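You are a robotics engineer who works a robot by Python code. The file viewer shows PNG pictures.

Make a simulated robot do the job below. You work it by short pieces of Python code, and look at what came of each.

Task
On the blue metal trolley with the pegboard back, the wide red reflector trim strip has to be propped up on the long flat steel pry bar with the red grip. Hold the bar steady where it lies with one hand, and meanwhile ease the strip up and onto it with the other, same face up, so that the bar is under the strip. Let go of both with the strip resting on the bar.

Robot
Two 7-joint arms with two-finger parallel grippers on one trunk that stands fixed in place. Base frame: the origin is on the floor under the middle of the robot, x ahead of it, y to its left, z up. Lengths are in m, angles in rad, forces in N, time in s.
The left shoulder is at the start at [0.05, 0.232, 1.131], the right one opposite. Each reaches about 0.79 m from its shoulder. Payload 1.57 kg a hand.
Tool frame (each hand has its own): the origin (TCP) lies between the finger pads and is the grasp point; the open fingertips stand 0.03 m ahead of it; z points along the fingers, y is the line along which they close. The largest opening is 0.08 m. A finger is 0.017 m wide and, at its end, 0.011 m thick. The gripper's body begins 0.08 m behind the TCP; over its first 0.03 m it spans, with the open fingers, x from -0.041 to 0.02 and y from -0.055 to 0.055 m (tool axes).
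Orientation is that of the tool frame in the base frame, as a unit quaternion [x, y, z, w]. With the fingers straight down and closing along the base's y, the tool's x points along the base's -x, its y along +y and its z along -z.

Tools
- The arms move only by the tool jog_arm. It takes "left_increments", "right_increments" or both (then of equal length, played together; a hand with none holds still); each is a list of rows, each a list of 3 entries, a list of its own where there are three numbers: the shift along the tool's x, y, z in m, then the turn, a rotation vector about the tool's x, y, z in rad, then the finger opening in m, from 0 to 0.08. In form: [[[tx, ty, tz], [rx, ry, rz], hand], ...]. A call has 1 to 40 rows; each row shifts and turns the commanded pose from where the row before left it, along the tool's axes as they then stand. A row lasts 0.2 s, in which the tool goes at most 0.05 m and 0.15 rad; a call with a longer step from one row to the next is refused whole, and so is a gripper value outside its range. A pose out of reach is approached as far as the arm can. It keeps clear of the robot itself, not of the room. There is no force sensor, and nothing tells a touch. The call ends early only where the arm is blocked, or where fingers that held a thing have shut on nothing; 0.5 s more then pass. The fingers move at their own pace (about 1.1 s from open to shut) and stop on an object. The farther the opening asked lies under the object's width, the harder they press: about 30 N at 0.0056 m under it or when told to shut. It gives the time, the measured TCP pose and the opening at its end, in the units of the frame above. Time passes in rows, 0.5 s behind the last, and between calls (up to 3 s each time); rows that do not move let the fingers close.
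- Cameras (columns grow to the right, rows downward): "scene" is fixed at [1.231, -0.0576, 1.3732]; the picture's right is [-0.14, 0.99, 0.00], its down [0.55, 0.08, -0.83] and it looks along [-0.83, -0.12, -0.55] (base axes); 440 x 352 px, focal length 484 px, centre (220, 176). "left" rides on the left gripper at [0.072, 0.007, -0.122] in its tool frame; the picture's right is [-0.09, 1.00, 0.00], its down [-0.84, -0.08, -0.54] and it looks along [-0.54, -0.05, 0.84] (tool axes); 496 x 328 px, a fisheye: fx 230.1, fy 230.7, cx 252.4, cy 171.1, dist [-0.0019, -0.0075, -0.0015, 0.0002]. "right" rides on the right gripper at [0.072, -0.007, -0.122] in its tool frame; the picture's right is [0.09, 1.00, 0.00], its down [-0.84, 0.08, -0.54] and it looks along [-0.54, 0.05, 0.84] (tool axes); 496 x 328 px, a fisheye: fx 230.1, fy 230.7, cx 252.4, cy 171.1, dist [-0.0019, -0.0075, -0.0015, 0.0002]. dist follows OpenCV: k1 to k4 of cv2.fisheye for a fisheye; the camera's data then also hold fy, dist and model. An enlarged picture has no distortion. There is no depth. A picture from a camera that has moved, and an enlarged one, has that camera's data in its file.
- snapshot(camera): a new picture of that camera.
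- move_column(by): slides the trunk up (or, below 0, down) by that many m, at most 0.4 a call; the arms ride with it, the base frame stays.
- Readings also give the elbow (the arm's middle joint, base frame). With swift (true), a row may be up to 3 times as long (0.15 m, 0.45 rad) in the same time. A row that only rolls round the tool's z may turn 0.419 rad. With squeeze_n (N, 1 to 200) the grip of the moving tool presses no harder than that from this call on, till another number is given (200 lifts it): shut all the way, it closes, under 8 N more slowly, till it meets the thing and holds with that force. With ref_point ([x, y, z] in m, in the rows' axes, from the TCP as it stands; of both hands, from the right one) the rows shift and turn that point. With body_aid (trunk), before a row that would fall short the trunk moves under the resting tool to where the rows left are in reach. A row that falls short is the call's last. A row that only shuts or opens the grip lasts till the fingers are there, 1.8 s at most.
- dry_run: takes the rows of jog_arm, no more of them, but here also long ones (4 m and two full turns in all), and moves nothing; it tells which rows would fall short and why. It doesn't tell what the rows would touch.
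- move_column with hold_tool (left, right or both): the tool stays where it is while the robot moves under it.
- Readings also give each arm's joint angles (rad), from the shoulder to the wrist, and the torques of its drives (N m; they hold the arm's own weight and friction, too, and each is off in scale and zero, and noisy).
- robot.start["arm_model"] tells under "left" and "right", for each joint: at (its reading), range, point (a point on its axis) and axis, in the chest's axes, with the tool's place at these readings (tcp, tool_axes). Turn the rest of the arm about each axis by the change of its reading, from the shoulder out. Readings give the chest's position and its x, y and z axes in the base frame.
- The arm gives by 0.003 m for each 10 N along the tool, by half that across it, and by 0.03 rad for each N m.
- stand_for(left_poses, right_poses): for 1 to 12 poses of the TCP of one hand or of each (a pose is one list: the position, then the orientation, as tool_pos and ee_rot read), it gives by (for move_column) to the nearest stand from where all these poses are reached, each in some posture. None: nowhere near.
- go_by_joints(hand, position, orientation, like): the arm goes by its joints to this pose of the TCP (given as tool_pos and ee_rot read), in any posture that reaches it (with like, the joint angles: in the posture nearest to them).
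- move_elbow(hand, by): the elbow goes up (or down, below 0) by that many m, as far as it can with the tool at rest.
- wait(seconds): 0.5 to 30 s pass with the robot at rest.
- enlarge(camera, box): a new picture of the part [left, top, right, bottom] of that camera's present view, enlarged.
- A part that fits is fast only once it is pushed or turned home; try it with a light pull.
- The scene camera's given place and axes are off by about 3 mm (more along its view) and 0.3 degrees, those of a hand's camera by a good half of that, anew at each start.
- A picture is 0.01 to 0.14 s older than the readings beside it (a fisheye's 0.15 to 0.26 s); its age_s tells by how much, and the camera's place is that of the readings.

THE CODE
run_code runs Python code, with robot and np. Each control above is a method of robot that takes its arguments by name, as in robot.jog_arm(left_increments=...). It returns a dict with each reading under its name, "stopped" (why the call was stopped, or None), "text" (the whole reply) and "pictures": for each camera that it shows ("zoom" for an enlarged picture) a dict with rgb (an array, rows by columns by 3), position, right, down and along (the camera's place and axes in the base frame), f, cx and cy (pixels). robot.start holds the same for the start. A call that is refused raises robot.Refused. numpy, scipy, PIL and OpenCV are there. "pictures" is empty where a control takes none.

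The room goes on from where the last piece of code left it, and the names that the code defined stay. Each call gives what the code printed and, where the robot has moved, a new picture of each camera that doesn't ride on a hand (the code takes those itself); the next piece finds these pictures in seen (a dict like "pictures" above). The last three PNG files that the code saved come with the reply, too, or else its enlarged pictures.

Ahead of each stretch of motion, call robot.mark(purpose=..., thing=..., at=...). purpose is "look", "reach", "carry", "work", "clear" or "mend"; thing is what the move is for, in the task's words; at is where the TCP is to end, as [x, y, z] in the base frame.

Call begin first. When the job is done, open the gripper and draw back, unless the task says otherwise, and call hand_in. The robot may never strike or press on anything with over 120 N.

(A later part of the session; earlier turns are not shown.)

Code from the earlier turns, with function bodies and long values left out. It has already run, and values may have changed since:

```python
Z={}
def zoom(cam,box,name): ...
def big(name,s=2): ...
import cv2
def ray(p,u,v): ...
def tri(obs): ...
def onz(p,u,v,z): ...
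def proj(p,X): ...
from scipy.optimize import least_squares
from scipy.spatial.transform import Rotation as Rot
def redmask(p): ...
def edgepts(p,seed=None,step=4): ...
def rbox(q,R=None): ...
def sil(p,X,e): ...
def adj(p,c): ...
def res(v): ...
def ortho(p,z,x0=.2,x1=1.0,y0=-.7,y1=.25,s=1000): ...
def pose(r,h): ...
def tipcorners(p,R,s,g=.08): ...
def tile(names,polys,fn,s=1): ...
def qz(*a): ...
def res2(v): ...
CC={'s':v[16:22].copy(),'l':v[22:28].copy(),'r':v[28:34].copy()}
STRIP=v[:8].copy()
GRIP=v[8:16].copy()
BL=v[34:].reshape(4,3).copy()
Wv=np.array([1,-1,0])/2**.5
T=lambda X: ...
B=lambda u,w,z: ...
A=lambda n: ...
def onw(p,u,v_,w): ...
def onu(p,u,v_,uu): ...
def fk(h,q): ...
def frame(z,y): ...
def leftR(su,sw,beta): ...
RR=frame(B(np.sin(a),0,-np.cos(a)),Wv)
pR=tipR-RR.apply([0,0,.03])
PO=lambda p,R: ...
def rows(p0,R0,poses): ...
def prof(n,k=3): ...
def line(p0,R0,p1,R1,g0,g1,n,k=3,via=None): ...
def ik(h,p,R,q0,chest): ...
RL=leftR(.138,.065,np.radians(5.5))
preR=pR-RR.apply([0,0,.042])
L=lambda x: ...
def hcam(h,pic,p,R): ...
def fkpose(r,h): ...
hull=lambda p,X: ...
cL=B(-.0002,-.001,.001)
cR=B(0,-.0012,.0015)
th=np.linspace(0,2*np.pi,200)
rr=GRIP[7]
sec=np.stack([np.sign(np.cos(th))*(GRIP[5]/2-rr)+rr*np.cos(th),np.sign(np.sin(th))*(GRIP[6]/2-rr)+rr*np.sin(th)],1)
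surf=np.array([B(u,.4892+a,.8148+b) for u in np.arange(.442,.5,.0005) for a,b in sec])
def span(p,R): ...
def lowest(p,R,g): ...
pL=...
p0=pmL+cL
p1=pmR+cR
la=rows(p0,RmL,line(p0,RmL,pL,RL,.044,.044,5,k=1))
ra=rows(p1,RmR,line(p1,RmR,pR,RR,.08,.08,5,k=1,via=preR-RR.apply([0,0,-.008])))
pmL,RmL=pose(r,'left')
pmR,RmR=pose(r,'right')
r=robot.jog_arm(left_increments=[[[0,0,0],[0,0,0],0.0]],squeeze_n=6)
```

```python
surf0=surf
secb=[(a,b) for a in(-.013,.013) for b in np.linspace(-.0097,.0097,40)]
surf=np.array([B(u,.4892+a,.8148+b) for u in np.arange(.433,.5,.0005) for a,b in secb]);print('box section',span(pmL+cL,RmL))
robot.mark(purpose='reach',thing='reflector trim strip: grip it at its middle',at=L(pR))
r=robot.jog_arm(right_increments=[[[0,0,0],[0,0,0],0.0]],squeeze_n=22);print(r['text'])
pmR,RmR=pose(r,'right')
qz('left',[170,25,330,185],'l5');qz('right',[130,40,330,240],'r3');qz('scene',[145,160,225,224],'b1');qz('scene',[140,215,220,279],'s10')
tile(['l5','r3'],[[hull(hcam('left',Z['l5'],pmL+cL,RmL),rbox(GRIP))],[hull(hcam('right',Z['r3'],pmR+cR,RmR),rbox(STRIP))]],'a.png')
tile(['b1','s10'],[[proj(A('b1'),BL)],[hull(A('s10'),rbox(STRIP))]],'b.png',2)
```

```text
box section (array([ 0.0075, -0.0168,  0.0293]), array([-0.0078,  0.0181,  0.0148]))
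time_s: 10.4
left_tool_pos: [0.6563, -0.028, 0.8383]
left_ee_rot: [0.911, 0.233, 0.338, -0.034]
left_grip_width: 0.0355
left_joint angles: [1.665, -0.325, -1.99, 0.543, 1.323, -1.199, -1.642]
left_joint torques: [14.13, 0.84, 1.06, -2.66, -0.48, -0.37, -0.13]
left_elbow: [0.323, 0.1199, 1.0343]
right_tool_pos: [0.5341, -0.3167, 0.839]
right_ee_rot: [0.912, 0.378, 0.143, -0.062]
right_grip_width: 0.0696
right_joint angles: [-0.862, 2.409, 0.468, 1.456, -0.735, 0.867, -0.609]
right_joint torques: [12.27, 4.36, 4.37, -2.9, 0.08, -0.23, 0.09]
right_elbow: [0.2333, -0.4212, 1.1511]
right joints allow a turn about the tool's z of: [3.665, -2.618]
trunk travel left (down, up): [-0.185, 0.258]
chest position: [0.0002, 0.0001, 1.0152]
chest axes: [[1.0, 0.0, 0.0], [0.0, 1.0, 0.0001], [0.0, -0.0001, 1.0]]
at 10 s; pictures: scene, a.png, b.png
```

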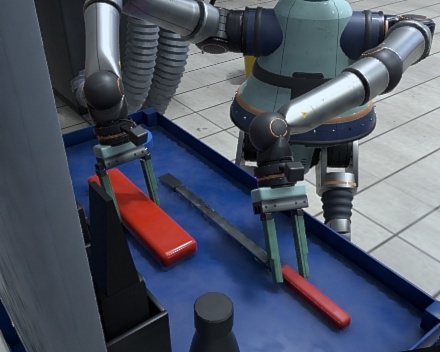

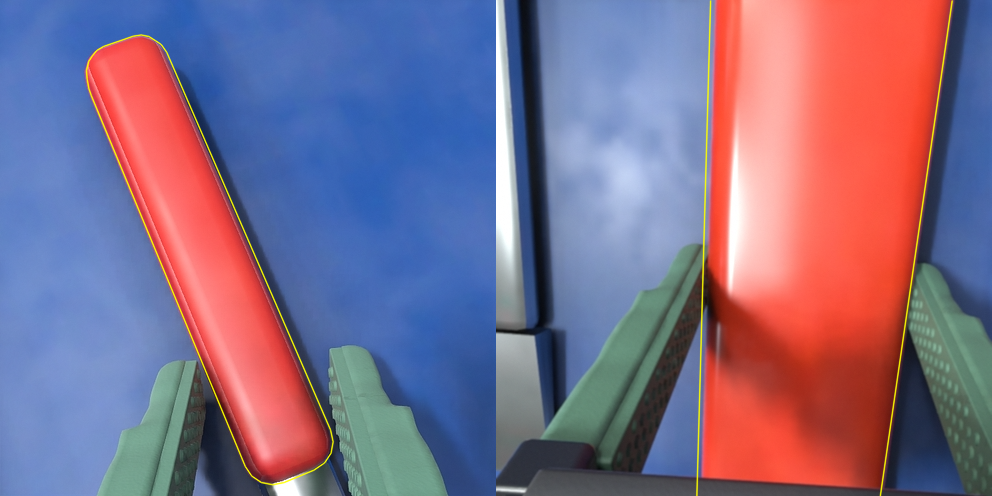

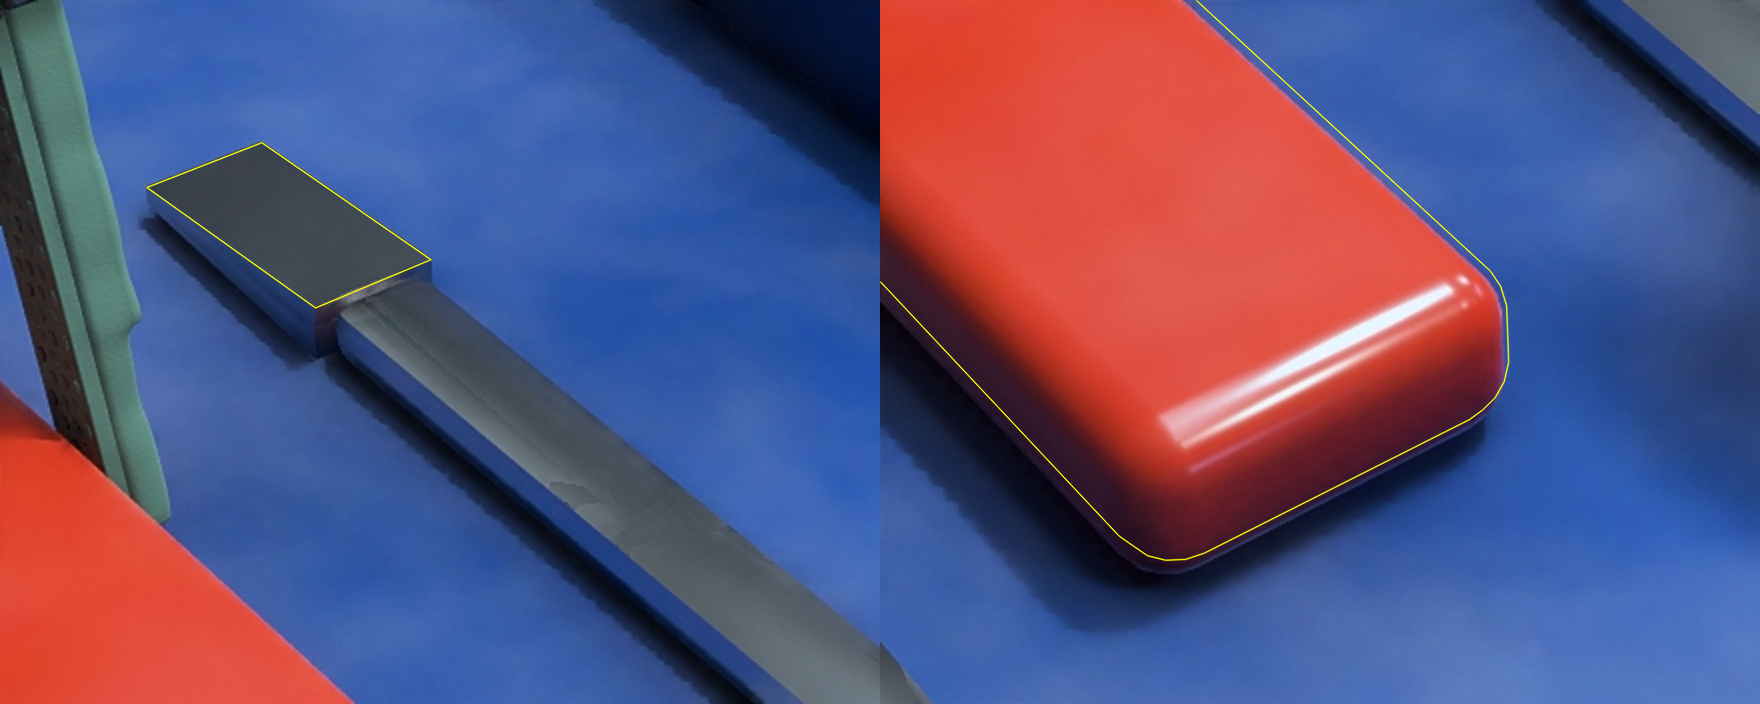

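```python
def bez(Ps,t):
    Ps=[np.array(p,float) for p in Ps]
    while len(Ps)>1: Ps=[(1-t)*a+t*b for a,b in zip(Ps,Ps[1:])]
    return Ps[0]
pG,RG=pmR.copy(),RmR
d=B(.025,.4892-.6003,.019)
path=[(pG+bez([[0,0,0],[0,0,.036],d+[0,0,.022],d],t),RG,0.0) for t in prof(12,2)]
robot.mark(purpose='carry',thing='reflector trim strip',at=L(pG+d))
r=robot.jog_arm(right_increments=rows(pG,RG,path));print(r['text'])
pmR,RmR=pose(r,'right');print(T(pmR-pG),(RmR*RG.inv()).as_rotvec())
qz('scene',[120,135,290,271],'s11');qz('scene',[190,190,270,254],'s12')
for c in('left','right'): Z[c+'2']=robot.snapshot(camera=c)['pictures'][c]
tile(['s11','s12'],[[],[]],'b.png',2);tile(['left2','right2'],[[],[]],'a.png',2)
```

```text
time_s: 13.1
left_tool_pos: [0.6562, -0.028, 0.8384]
left_ee_rot: [0.911, 0.233, 0.338, -0.033]
left_grip_width: 0.0355
left_joint angles: [1.665, -0.325, -1.99, 0.543, 1.323, -1.199, -1.642]
left_joint torques: [14.13, 1.02, 1.14, -2.25, -0.47, -0.33, -0.13]
left_elbow: [0.323, 0.1199, 1.0343]
right_tool_pos: [0.4743, -0.2184, 0.859]
right_ee_rot: [0.912, 0.378, 0.143, -0.062]
right_grip_width: 0.0696
right_joint angles: [-0.768, 2.393, 0.628, 1.838, -1.033, 0.843, -0.099]
right_joint torques: [11.53, 2.68, 4.91, -2.8, -0.01, -0.32, 0.01]
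right_elbow: [0.2153, -0.4254, 1.1669]
right joints allow a turn about the tool's z of: [3.142, -2.967]
trunk travel left (down, up): [-0.185, 0.258]
chest position: [0.0003, 0.0001, 1.0154]
chest axes: [[1.0, 0.0, -0.0001], [0.0, 1.0, 0.0002], [0.0001, -0.0002, 1.0]]
[ 0.0272 -0.1118  0.02  ] [0. 0. 0.]
at 13 s; pictures: scene, b.png, a.png
```

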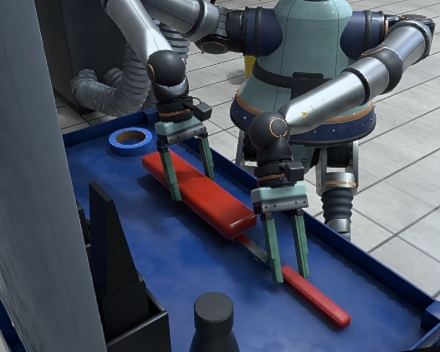

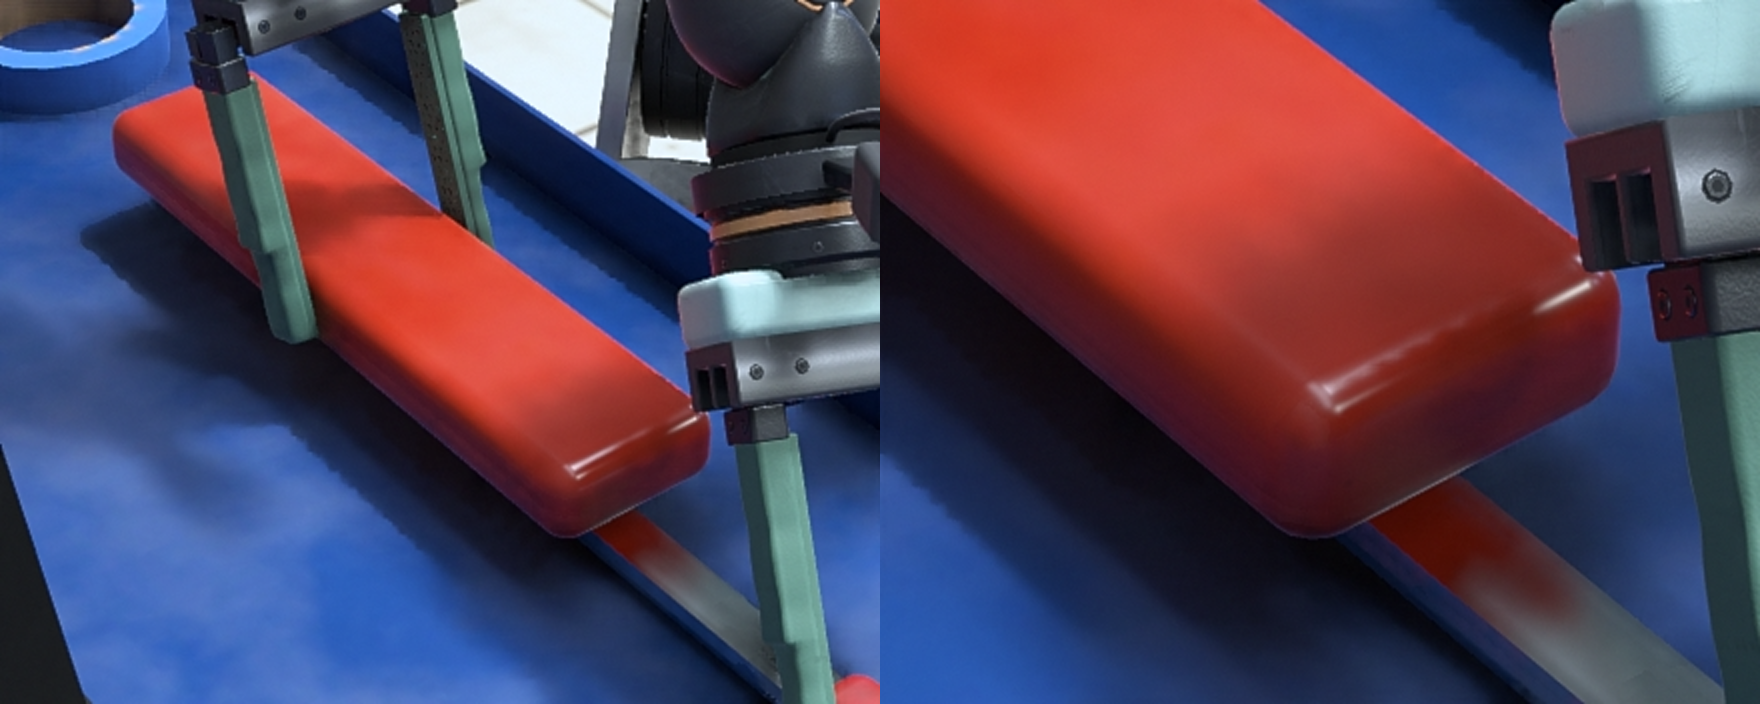

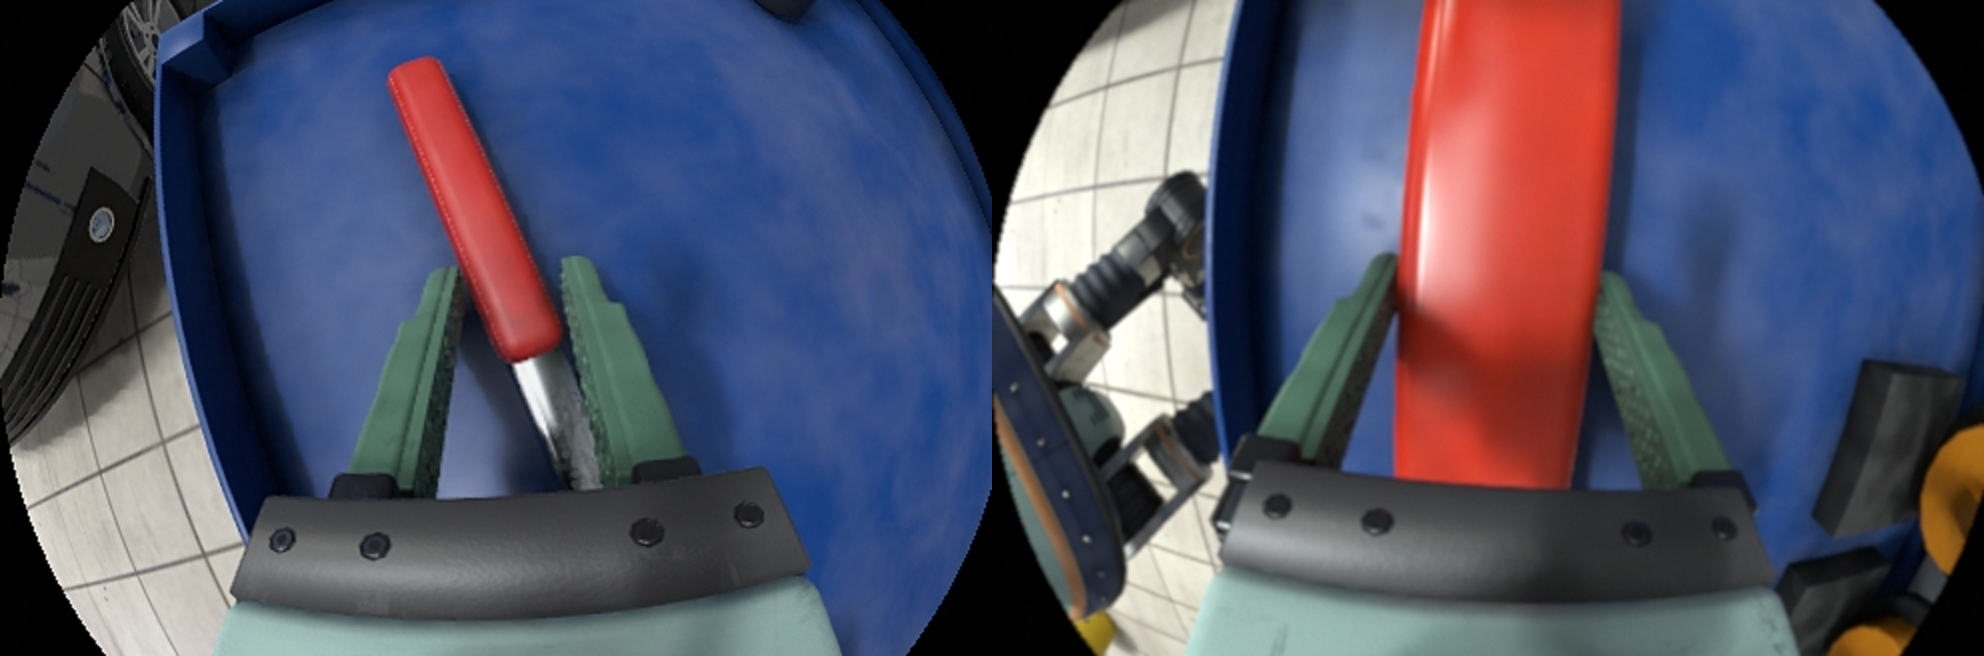

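```python
def alledges(p):
    m=redmask(p); n,lab,stt,cen=cv2.connectedComponentsWithStats(m);out=[]
    for k in range(1,n):
        if stt[k,4]>1500:
            yy,xx=np.nonzero(lab==k);e=edgepts(p,(xx[0],yy[0]),3)
            if len(e):out.append(e)
    return np.concatenate(out)
def fitstrip(names,x0,sig):
    Es={n:alledges(Z[n]) for n in names}
    def X(x): return rbox(np.r_[B(*x[:3]),STRIP[3:]],Rot.from_euler('ZYX',[np.pi/4+x[3],x[4],x[5]]))
    s=least_squares(lambda x:np.concatenate([sil(A(n),X(x),Es[n])/2 for n in names]+[(x-x0)/sig]),x0,loss='soft_l1',x_scale=.001)
    return s.x,np.std(s.fun),X(s.x)
qz('scene',[130,135,210,199],'s13')
x0=np.array([.189,.4892,.84,0,0,0]);sig=np.array([.002,.003,.002,.02,.03,.01])
x,e,X=fitstrip(['s11','s12','s13'],x0,sig);print(x,e)
print('same fit at the start',fitstrip(['s1','s4','s5'],np.r_[T(STRIP[:3]),0,0,0],sig)[:2])
# shaft edges in s12 (2x picture)
for q in[(1468-880,480),(1690-880,655)]: print('far top edge',onw(A('s12'),q[0]/2,q[1]/2,.4892-.008))
for q in[(1340-880,540),(1535-880,700)]: print('near bottom edge',onw(A('s12'),q[0]/2,q[1]/2,.4892+.008))
```

```text
[0.1755 0.4774 0.8264 0.0428 0.0433 0.1118] 6.973049637946378
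same fit at the start (array([ 0.1611,  0.5977,  0.8184,  0.0021,  0.0037, -0.0046]), np.float64(0.28223253824995037))
far top edge [0.3301 0.4812 0.8178]
far top edge [0.3838 0.4812 0.8188]
near bottom edge [0.3174 0.4972 0.8048]
near bottom edge [0.3664 0.4972 0.8057]
at 13 s; pictures: 076_zoom.png
```

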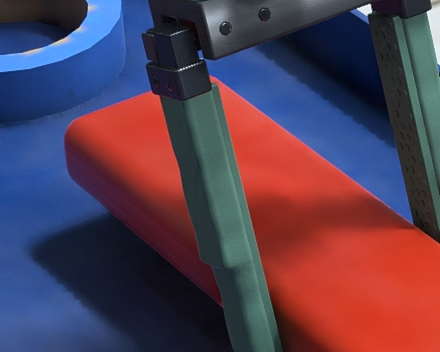

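```python
from scipy.ndimage import map_coordinates,gaussian_filter
def SX(x): return rbox(np.r_[B(*x[:3]),STRIP[3:]],Rot.from_euler('ZYX',[np.pi/4+x[3],x[4],x[5]]))
def snapedges(p,X,rng=9):
    a=p['rgb'].astype(float);f=gaussian_filter((a[...,0]-a[...,1])/(a[...,0]+a[...,1]+20),.7);h=hull(p,X);out=[];H,W=f.shape
    for q0,q1 in zip(h,np.roll(h,-1,0)):
        l=np.linalg.norm(q1-q0);t=(q1-q0)/l;n=np.array([t[1],-t[0]])
        for s_ in np.arange(2,l,5):
            q=q0+t*s_
            if not(rng+4<q[0]<W-rng-4 and rng+4<q[1]<H-rng-4):continue
            k=np.arange(-rng,rng,.25);pts=q+k[:,None]*n;val=map_coordinates(f,pts[:,::-1].T,order=1)
            if val[0]<.08 or val[-1]>-.08:continue
            o=a[int(pts[-1,1]),int(pts[-1,0])]
            if o[2]<o[1]*1.2:continue
            out.append(pts[np.argmax(val<.02)])
    return np.array(out)
def fitstrip(names,x0,sig,rng=9):
    Es={n:snapedges(A(n),SX(x0),rng) for n in names}
    s=least_squares(lambda x:np.concatenate([sil(A(n),SX(x),Es[n])/2 for n in names if len(Es[n])]+[(x-x0)/sig]),x0,loss='cauchy',x_scale=.001)
    return s.x,np.std(s.fun),[len(e) for e in Es.values()]
xs0=fitstrip(['s1','s4','s5'],np.r_[T(STRIP[:3]),0,0,0],sig);print('start',xs0)
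xs=fitstrip(['s11','s12','s13'],x0,sig);print('now',xs)
tile(['s11','s12'],[[hull(A(n),SX(xs[0]))] for n in('s11','s12')],'b.png',2)
```

```text
start (array([ 0.1761,  0.6054,  0.8311, -0.0098, -0.0132,  0.0093]), np.float64(0.5857885260884399), [105, 87, 92])
now (array([0.1939, 0.491 , 0.8439, 0.0059, 0.0032, 0.0173]), np.float64(0.3874667137918201), [82, 64, 91])
at 13 s; pictures: b.png
```

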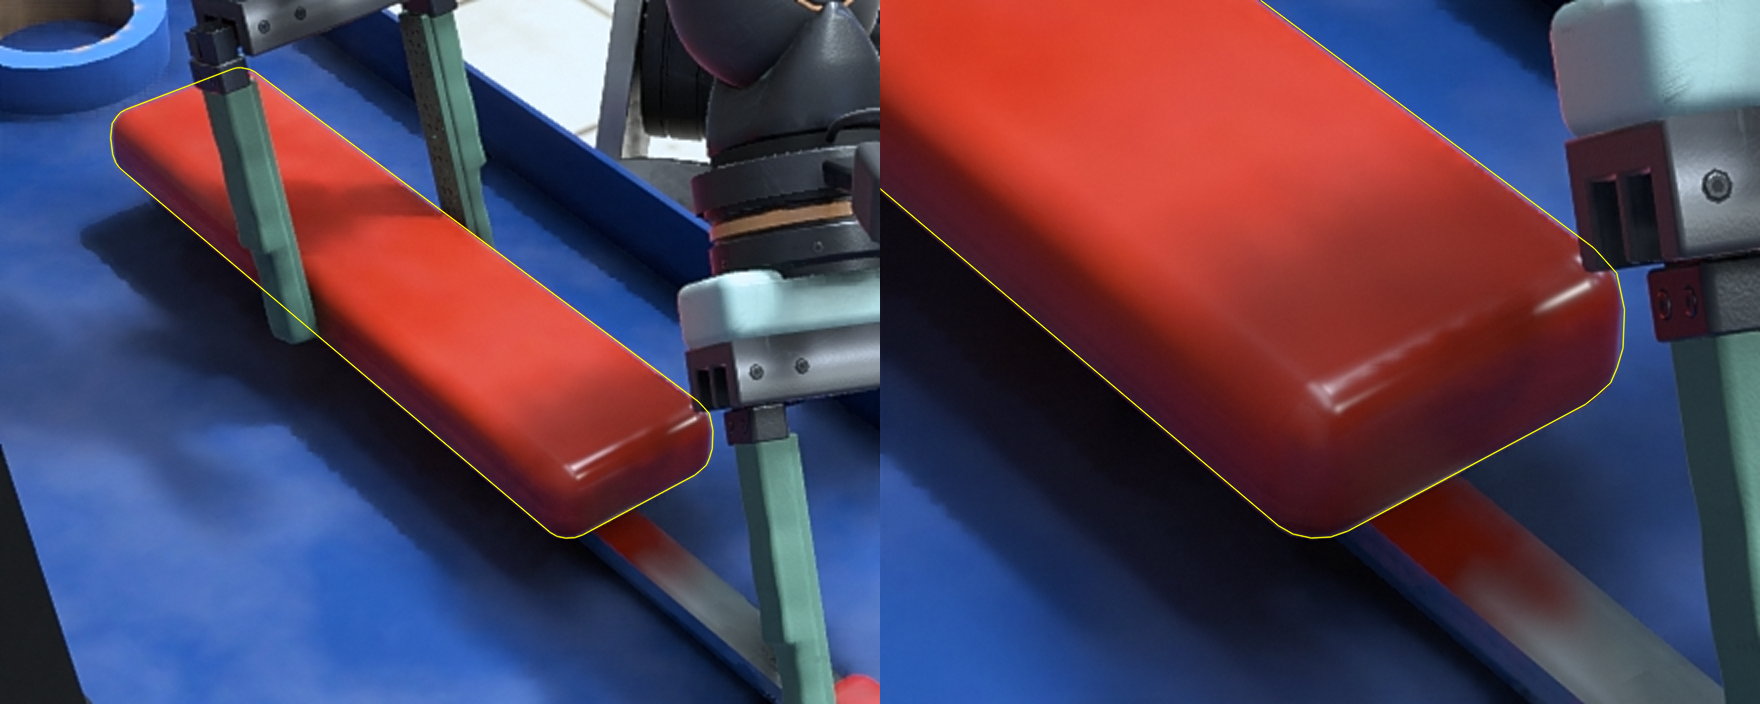

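```python
d=B(0,.0008,-.0085)
robot.mark(purpose='carry',thing='reflector trim strip: set it on the pry bar',at=L(pmR+d))
r=robot.jog_arm(right_increments=rows(pmR,RmR,[(pmR+d*t,RmR,0.0) for t in(.4,.75,1)]));print(r['text'])
pmR,RmR=pose(r,'right');print(T(pmR-pG),(RmR*RG.inv()).as_rotvec())
def views():
    qz('scene',[120,135,290,271],'s11');qz('scene',[190,190,270,254],'s12');qz('scene',[130,135,210,199],'s13')
views()
x0=np.array([.189,.4892,.8322,0,0,0]);sig=np.array([.005,.005,.00005,.02,.03,.005])
xs=fitstrip(['s11','s12','s13'],x0,sig);print('now',xs)
tile(['s11','s12'],[[hull(A(n),SX(x0))] for n in('s11','s12')],'b.png',2)
```

```text
time_s: 14.0
left_tool_pos: [0.6562, -0.0279, 0.8384]
left_ee_rot: [0.911, 0.233, 0.338, -0.033]
left_grip_width: 0.0355
left_joint angles: [1.665, -0.325, -1.99, 0.543, 1.323, -1.199, -1.642]
left_joint torques: [14.35, 1.53, 1.25, -1.71, -0.4, -0.21, -0.14]
left_elbow: [0.323, 0.1199, 1.0343]
right_tool_pos: [0.4739, -0.218, 0.8512]
right_ee_rot: [0.913, 0.377, 0.143, -0.062]
right_grip_width: 0.0696
right_joint angles: [-0.784, 2.396, 0.62, 1.84, -1.044, 0.82, -0.098]
right_joint torques: [10.75, 3.44, 5.38, -2.45, -0.04, -0.42, 0.09]
right_elbow: [0.2208, -0.4257, 1.1634]
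right joints allow a turn about the tool's z of: [3.142, -2.967]
trunk travel left (down, up): [-0.185, 0.258]
chest position: [0.0003, 0.0001, 1.0154]
chest axes: [[1.0, 0.0, -0.0001], [0.0, 1.0, 0.0002], [0.0001, -0.0002, 1.0]]
[ 0.0272 -0.1124  0.0122] [ 0.0002  0.0004 -0.0026]
now (array([0.1902, 0.4891, 0.8322, 0.0109, 0.01  , 0.0165]), np.float64(0.38402068140883416), [82, 74, 86])
at 14 s; pictures: scene, b.png
```

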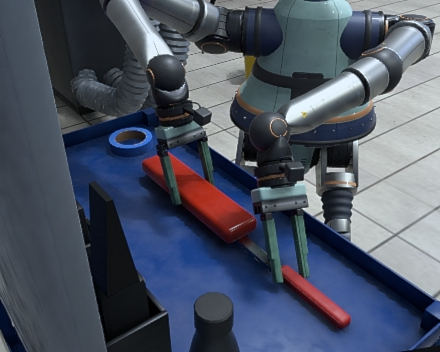

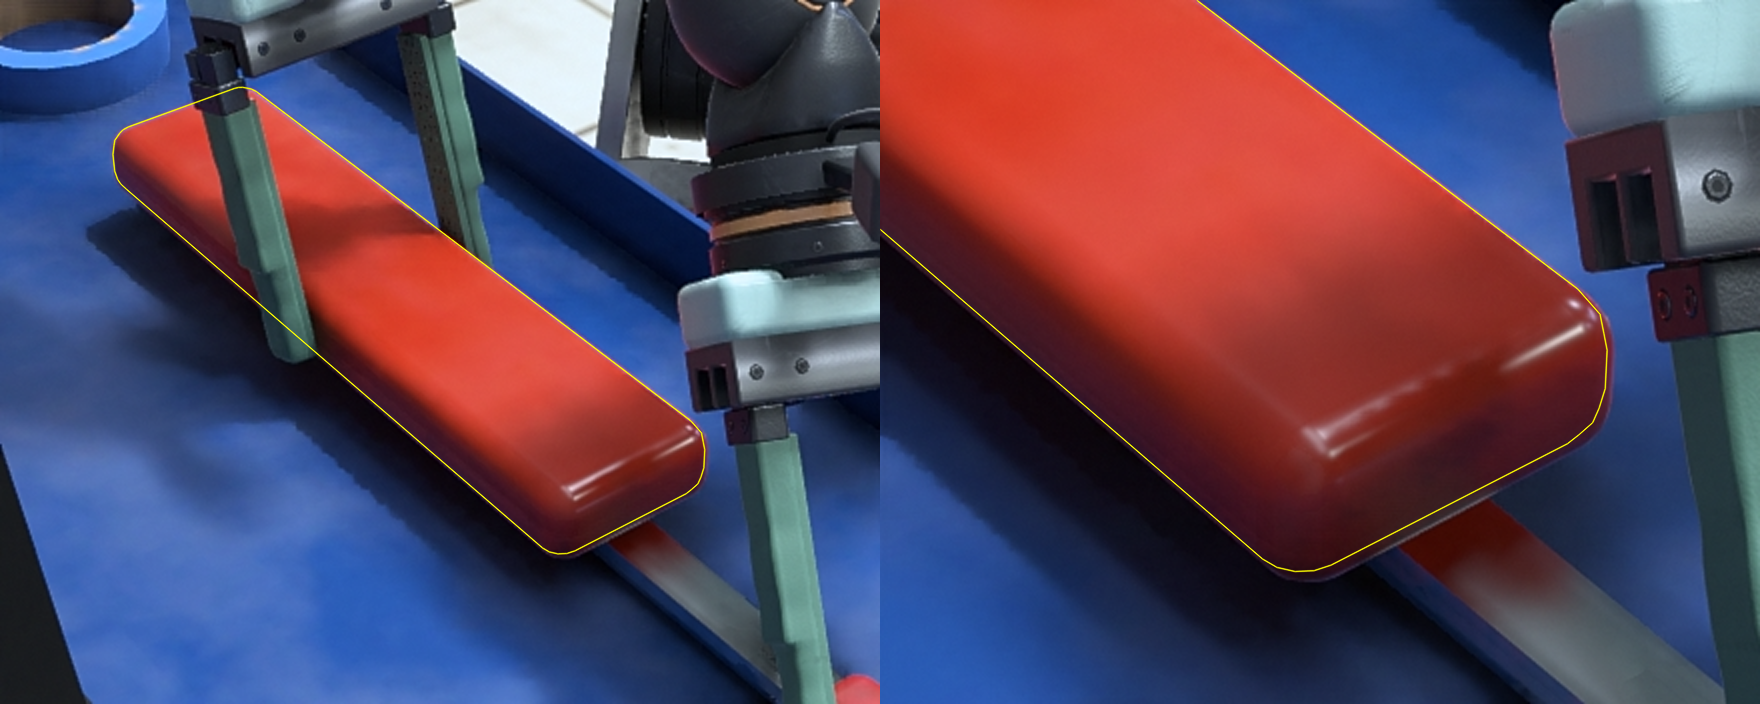

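```python
d=np.array([0,0,-.0008])
robot.mark(purpose='clear',thing='reflector trim strip',at=L(pmR+d))
r=robot.jog_arm(right_increments=rows(pmR,RmR,[(pmR+d,RmR,0.0)])+[[[0,0,0],[0,0,0],0.08]]);print(r['text'])
pmR,RmR=pose(r,'right')
views();xs=fitstrip(['s11','s12','s13'],x0,sig);print('now',xs)
tile(['s11','s12'],[[hull(A(n),SX(x0))] for n in('s11','s12')],'b.png',2)
for c in('left','right'): Z[c+'2']=robot.snapshot(camera=c)['pictures'][c]
tile(['left2','right2'],[[],[]],'a.png',2)
```

```text
time_s: 14.7
left_tool_pos: [0.6562, -0.0279, 0.8384]
left_ee_rot: [0.911, 0.233, 0.338, -0.033]
left_grip_width: 0.0355
left_joint angles: [1.663, -0.325, -1.99, 0.543, 1.323, -1.199, -1.642]
left_joint torques: [14.37, 1.44, 1.21, -1.86, -0.4, -0.27, -0.13]
left_elbow: [0.323, 0.1199, 1.0343]
right_tool_pos: [0.4744, -0.2193, 0.8505]
right_ee_rot: [0.913, 0.377, 0.143, -0.062]
right_grip_width: 0.0803
right_joint angles: [-0.785, 2.396, 0.618, 1.84, -1.045, 0.817, -0.098]
right_joint torques: [10.11, 2.93, 4.76, -2.43, 0.01, -0.26, 0.07]
right_elbow: [0.2208, -0.4257, 1.1634]
right joints allow a turn about the tool's z of: [3.142, -2.967]
trunk travel left (down, up): [-0.185, 0.258]
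chest position: [0.0002, 0.0001, 1.0154]
chest axes: [[1.0, 0.0, 0.0], [0.0, 1.0, 0.0001], [0.0, -0.0001, 1.0]]
now (array([0.1907, 0.4894, 0.8322, 0.0103, 0.0085, 0.0118]), np.float64(0.3449139532107786), [83, 73, 93])
at 15 s; pictures: scene, b.png, a.png
```

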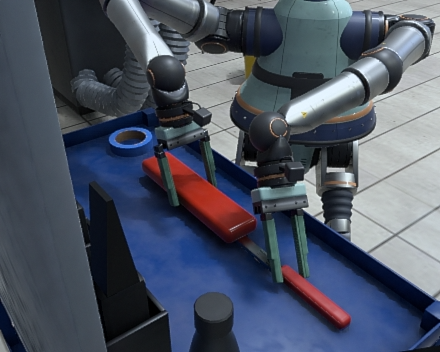

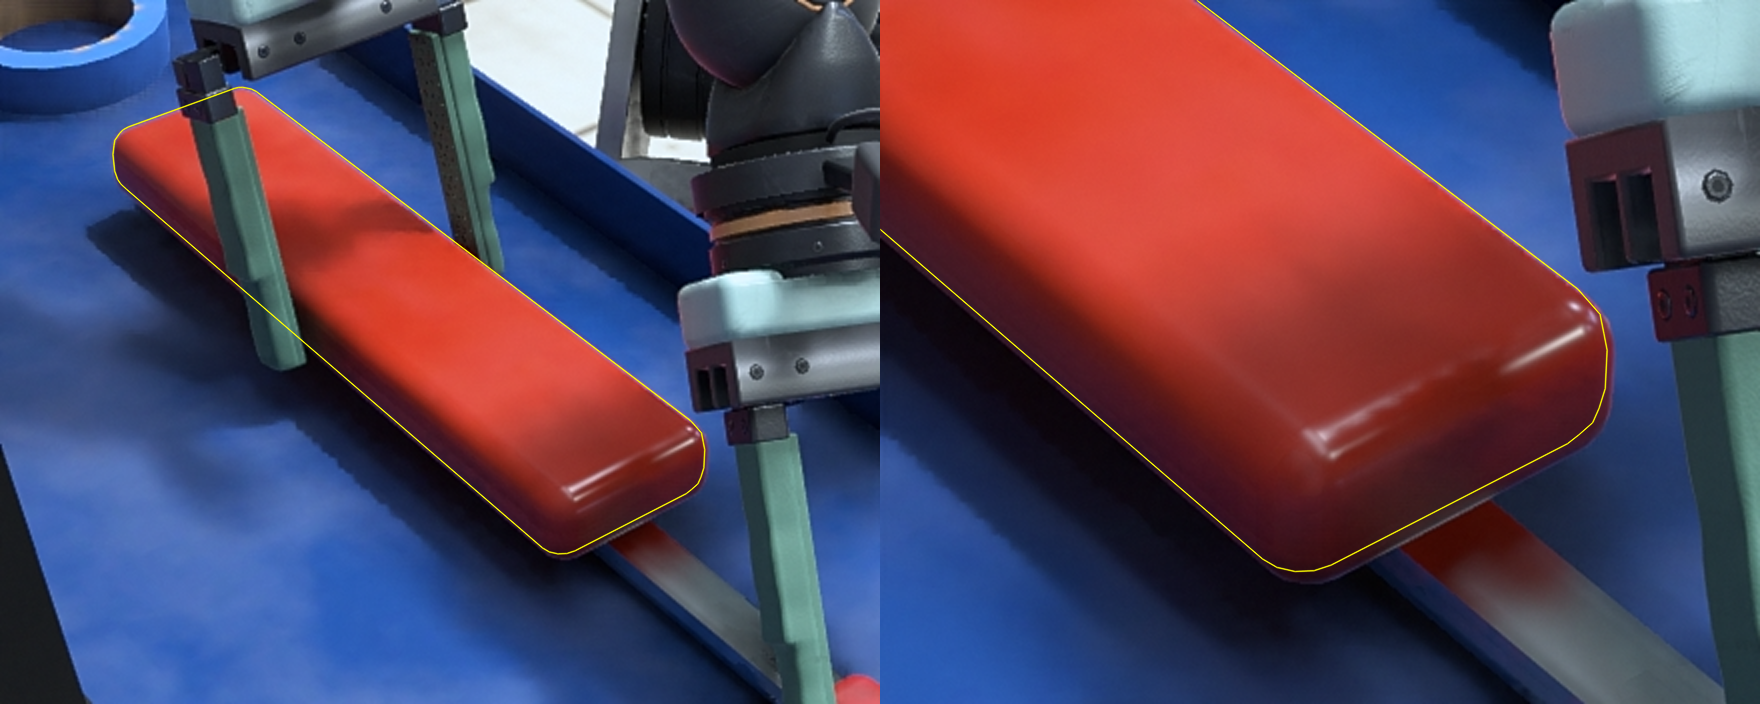

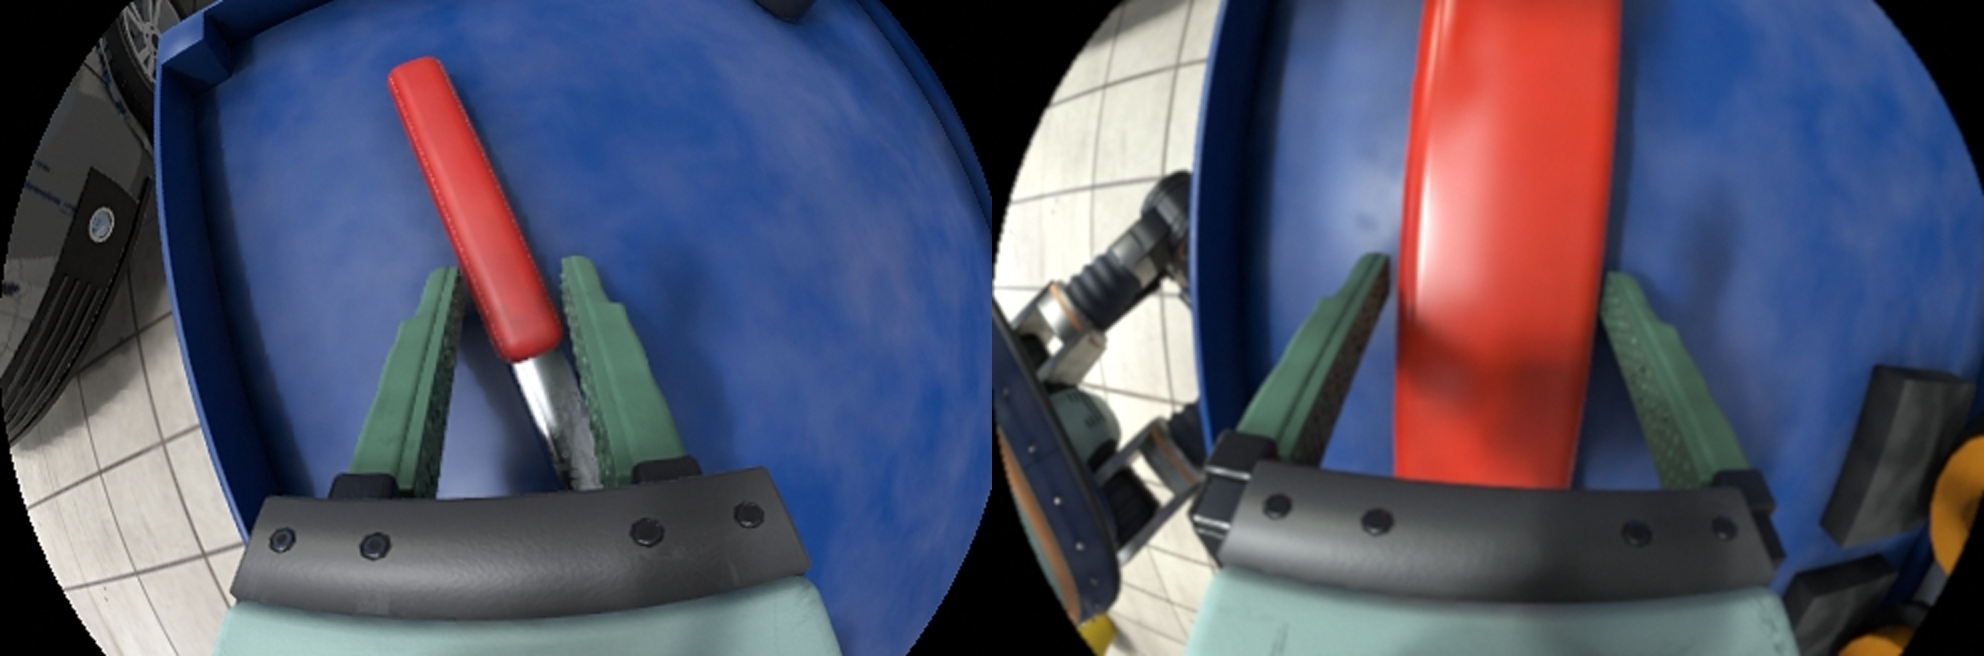

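```python
pmL,RmL=pose(r,'left')
dL=B(-.015,-.08,.14);dR=RmR.apply([0,0,-.145])
ts=prof(8,2)
pa=[(pmL,RmL,.048)]*3+[(pmL+bez([[0,0,0],B(-.01,-.002,.06),B(-.015,-.01,.11),dL],t),RmL,min(.08,.048+.05*t)) for t in ts]
pb=[(pmR+dR*t,RmR,.08) for t in prof(11,3)]
la=rows(pmL,RmL,pa);ra=rows(pmR,RmR,pb)
dd=robot.dry_run(left_increments=la,right_increments=ra);print(dd['text'])
if dd['text']=='every row is in reach':
    robot.mark(purpose='clear',thing='pry bar and reflector trim strip',at=L(pmL+dL))
    r=robot.jog_arm(left_increments=la,right_increments=ra);print(r['text'])
    views();xs=fitstrip(['s11','s12','s13'],x0,sig);print('now',xs)
    qz('scene',[200,200,370,336],'s14')
    tile(['s11','s14'],[[],[hull(A('s14'),rbox(GRIP))]],'b.png',2)
    for c in('left','right'): Z[c+'2']=robot.snapshot(camera=c)['pictures'][c]
    tile(['left2','right2'],[[],[]],'a.png',2)
```

```text
every row is in reach
time_s: 17.4
left_tool_pos: [0.5901, 0.02, 0.9777]
left_ee_rot: [0.912, 0.233, 0.337, -0.03]
left_grip_width: 0.0796
left_joint angles: [2.065, 0.014, -1.888, 1.19, 1.45, -1.414, -1.484]
left_joint torques: [13.04, 1.6, 3.52, -2.92, -0.46, -0.07, -0.08]
left_elbow: [0.312, 0.2178, 1.1499]
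right_tool_pos: [0.4429, -0.2511, 0.9878]
right_ee_rot: [0.912, 0.378, 0.144, -0.064]
right_grip_width: 0.0803
right_joint angles: [-0.468, 2.281, 0.695, 1.791, -0.878, 1.22, -0.187]
right_joint torques: [8.32, 5.35, 4.79, -3.23, 0.09, -0.27, 0.07]
right_elbow: [0.1554, -0.4483, 1.19]
left joints allow a turn about the tool's z of: [1.396, -4.538]
right joints allow a turn about the tool's z of: [3.316, -2.967]
trunk travel left (down, up): [-0.185, 0.258]
chest position: [0.0003, 0.0002, 1.0151]
chest axes: [[1.0, 0.0, -0.0002], [0.0, 1.0, 0.0], [0.0002, 0.0, 1.0]]
now (array([0.1908, 0.4893, 0.8322, 0.0107, 0.0084, 0.0078]), np.float64(0.3225392949919928), [102, 73, 105])
at 17 s; pictures: scene, b.png, a.png
```

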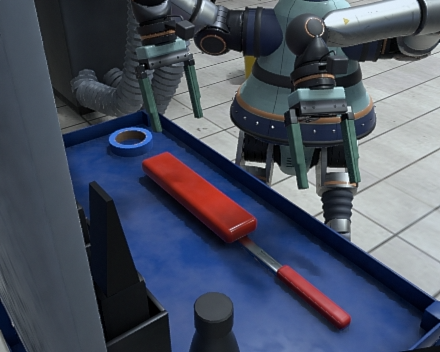

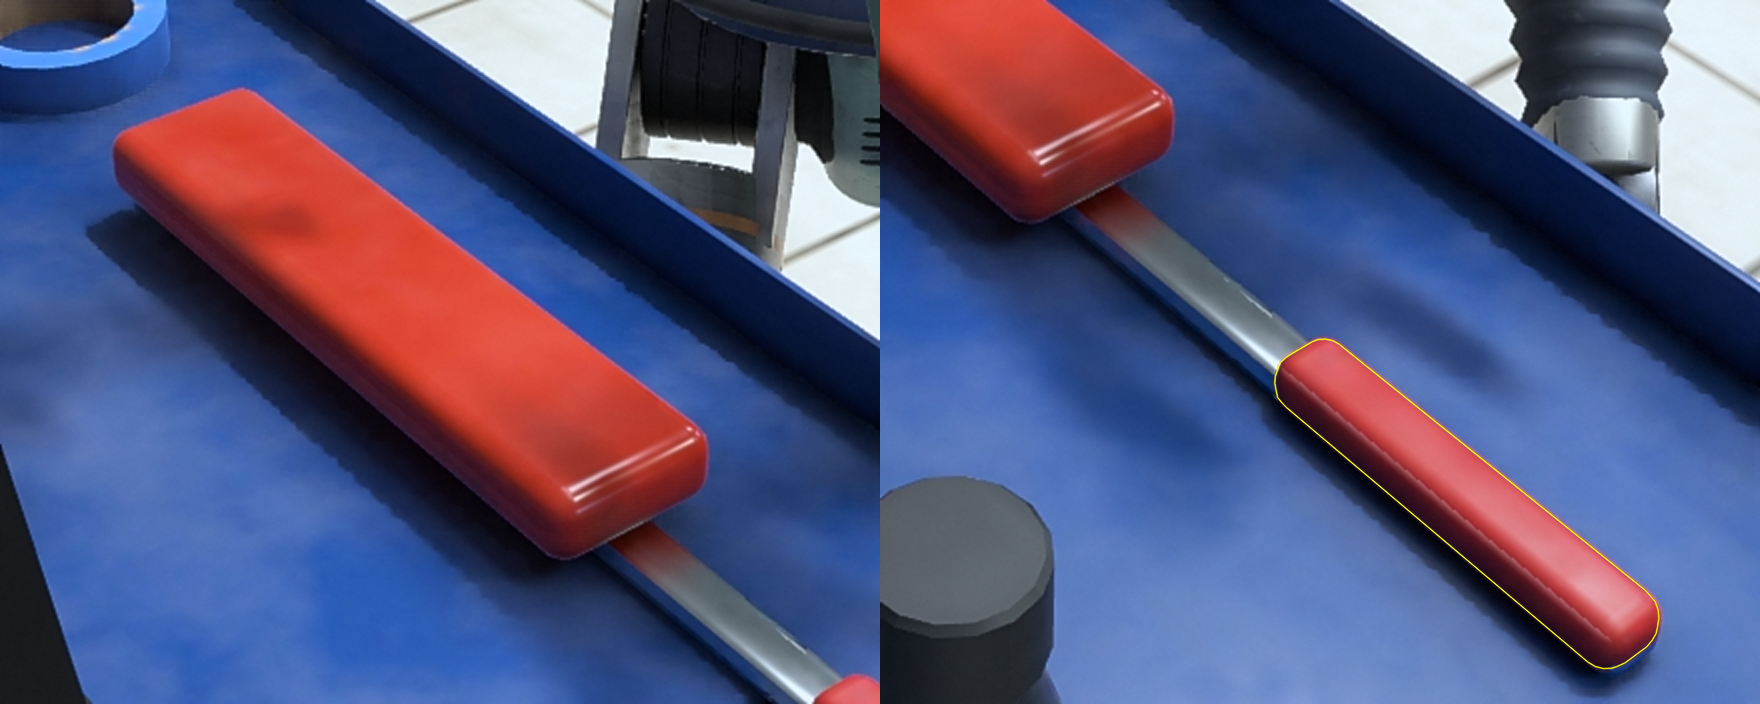

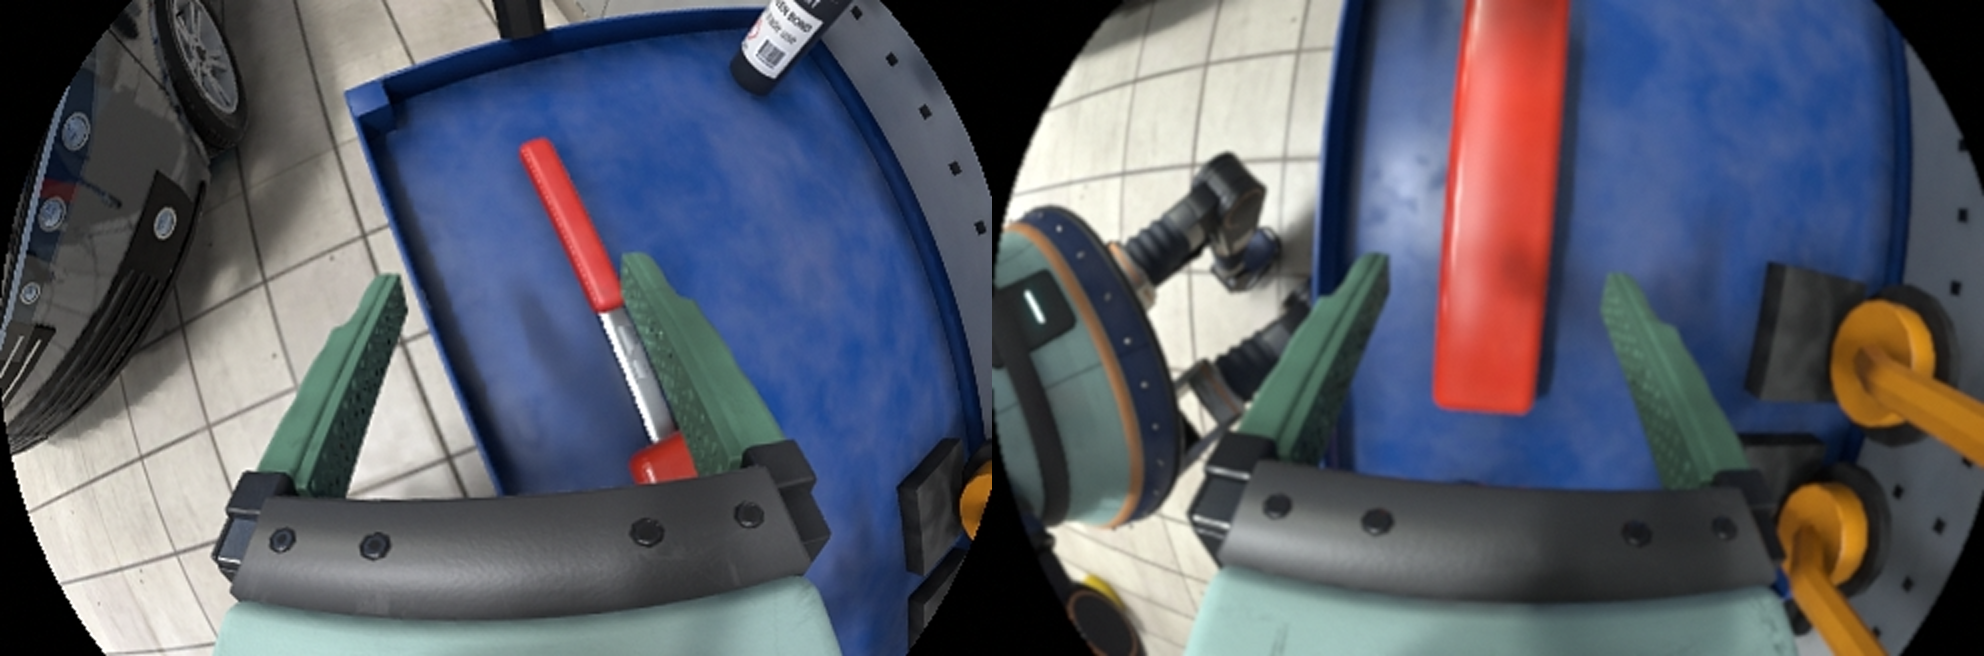

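Request:
hand_in()

```text
Handed in.
```

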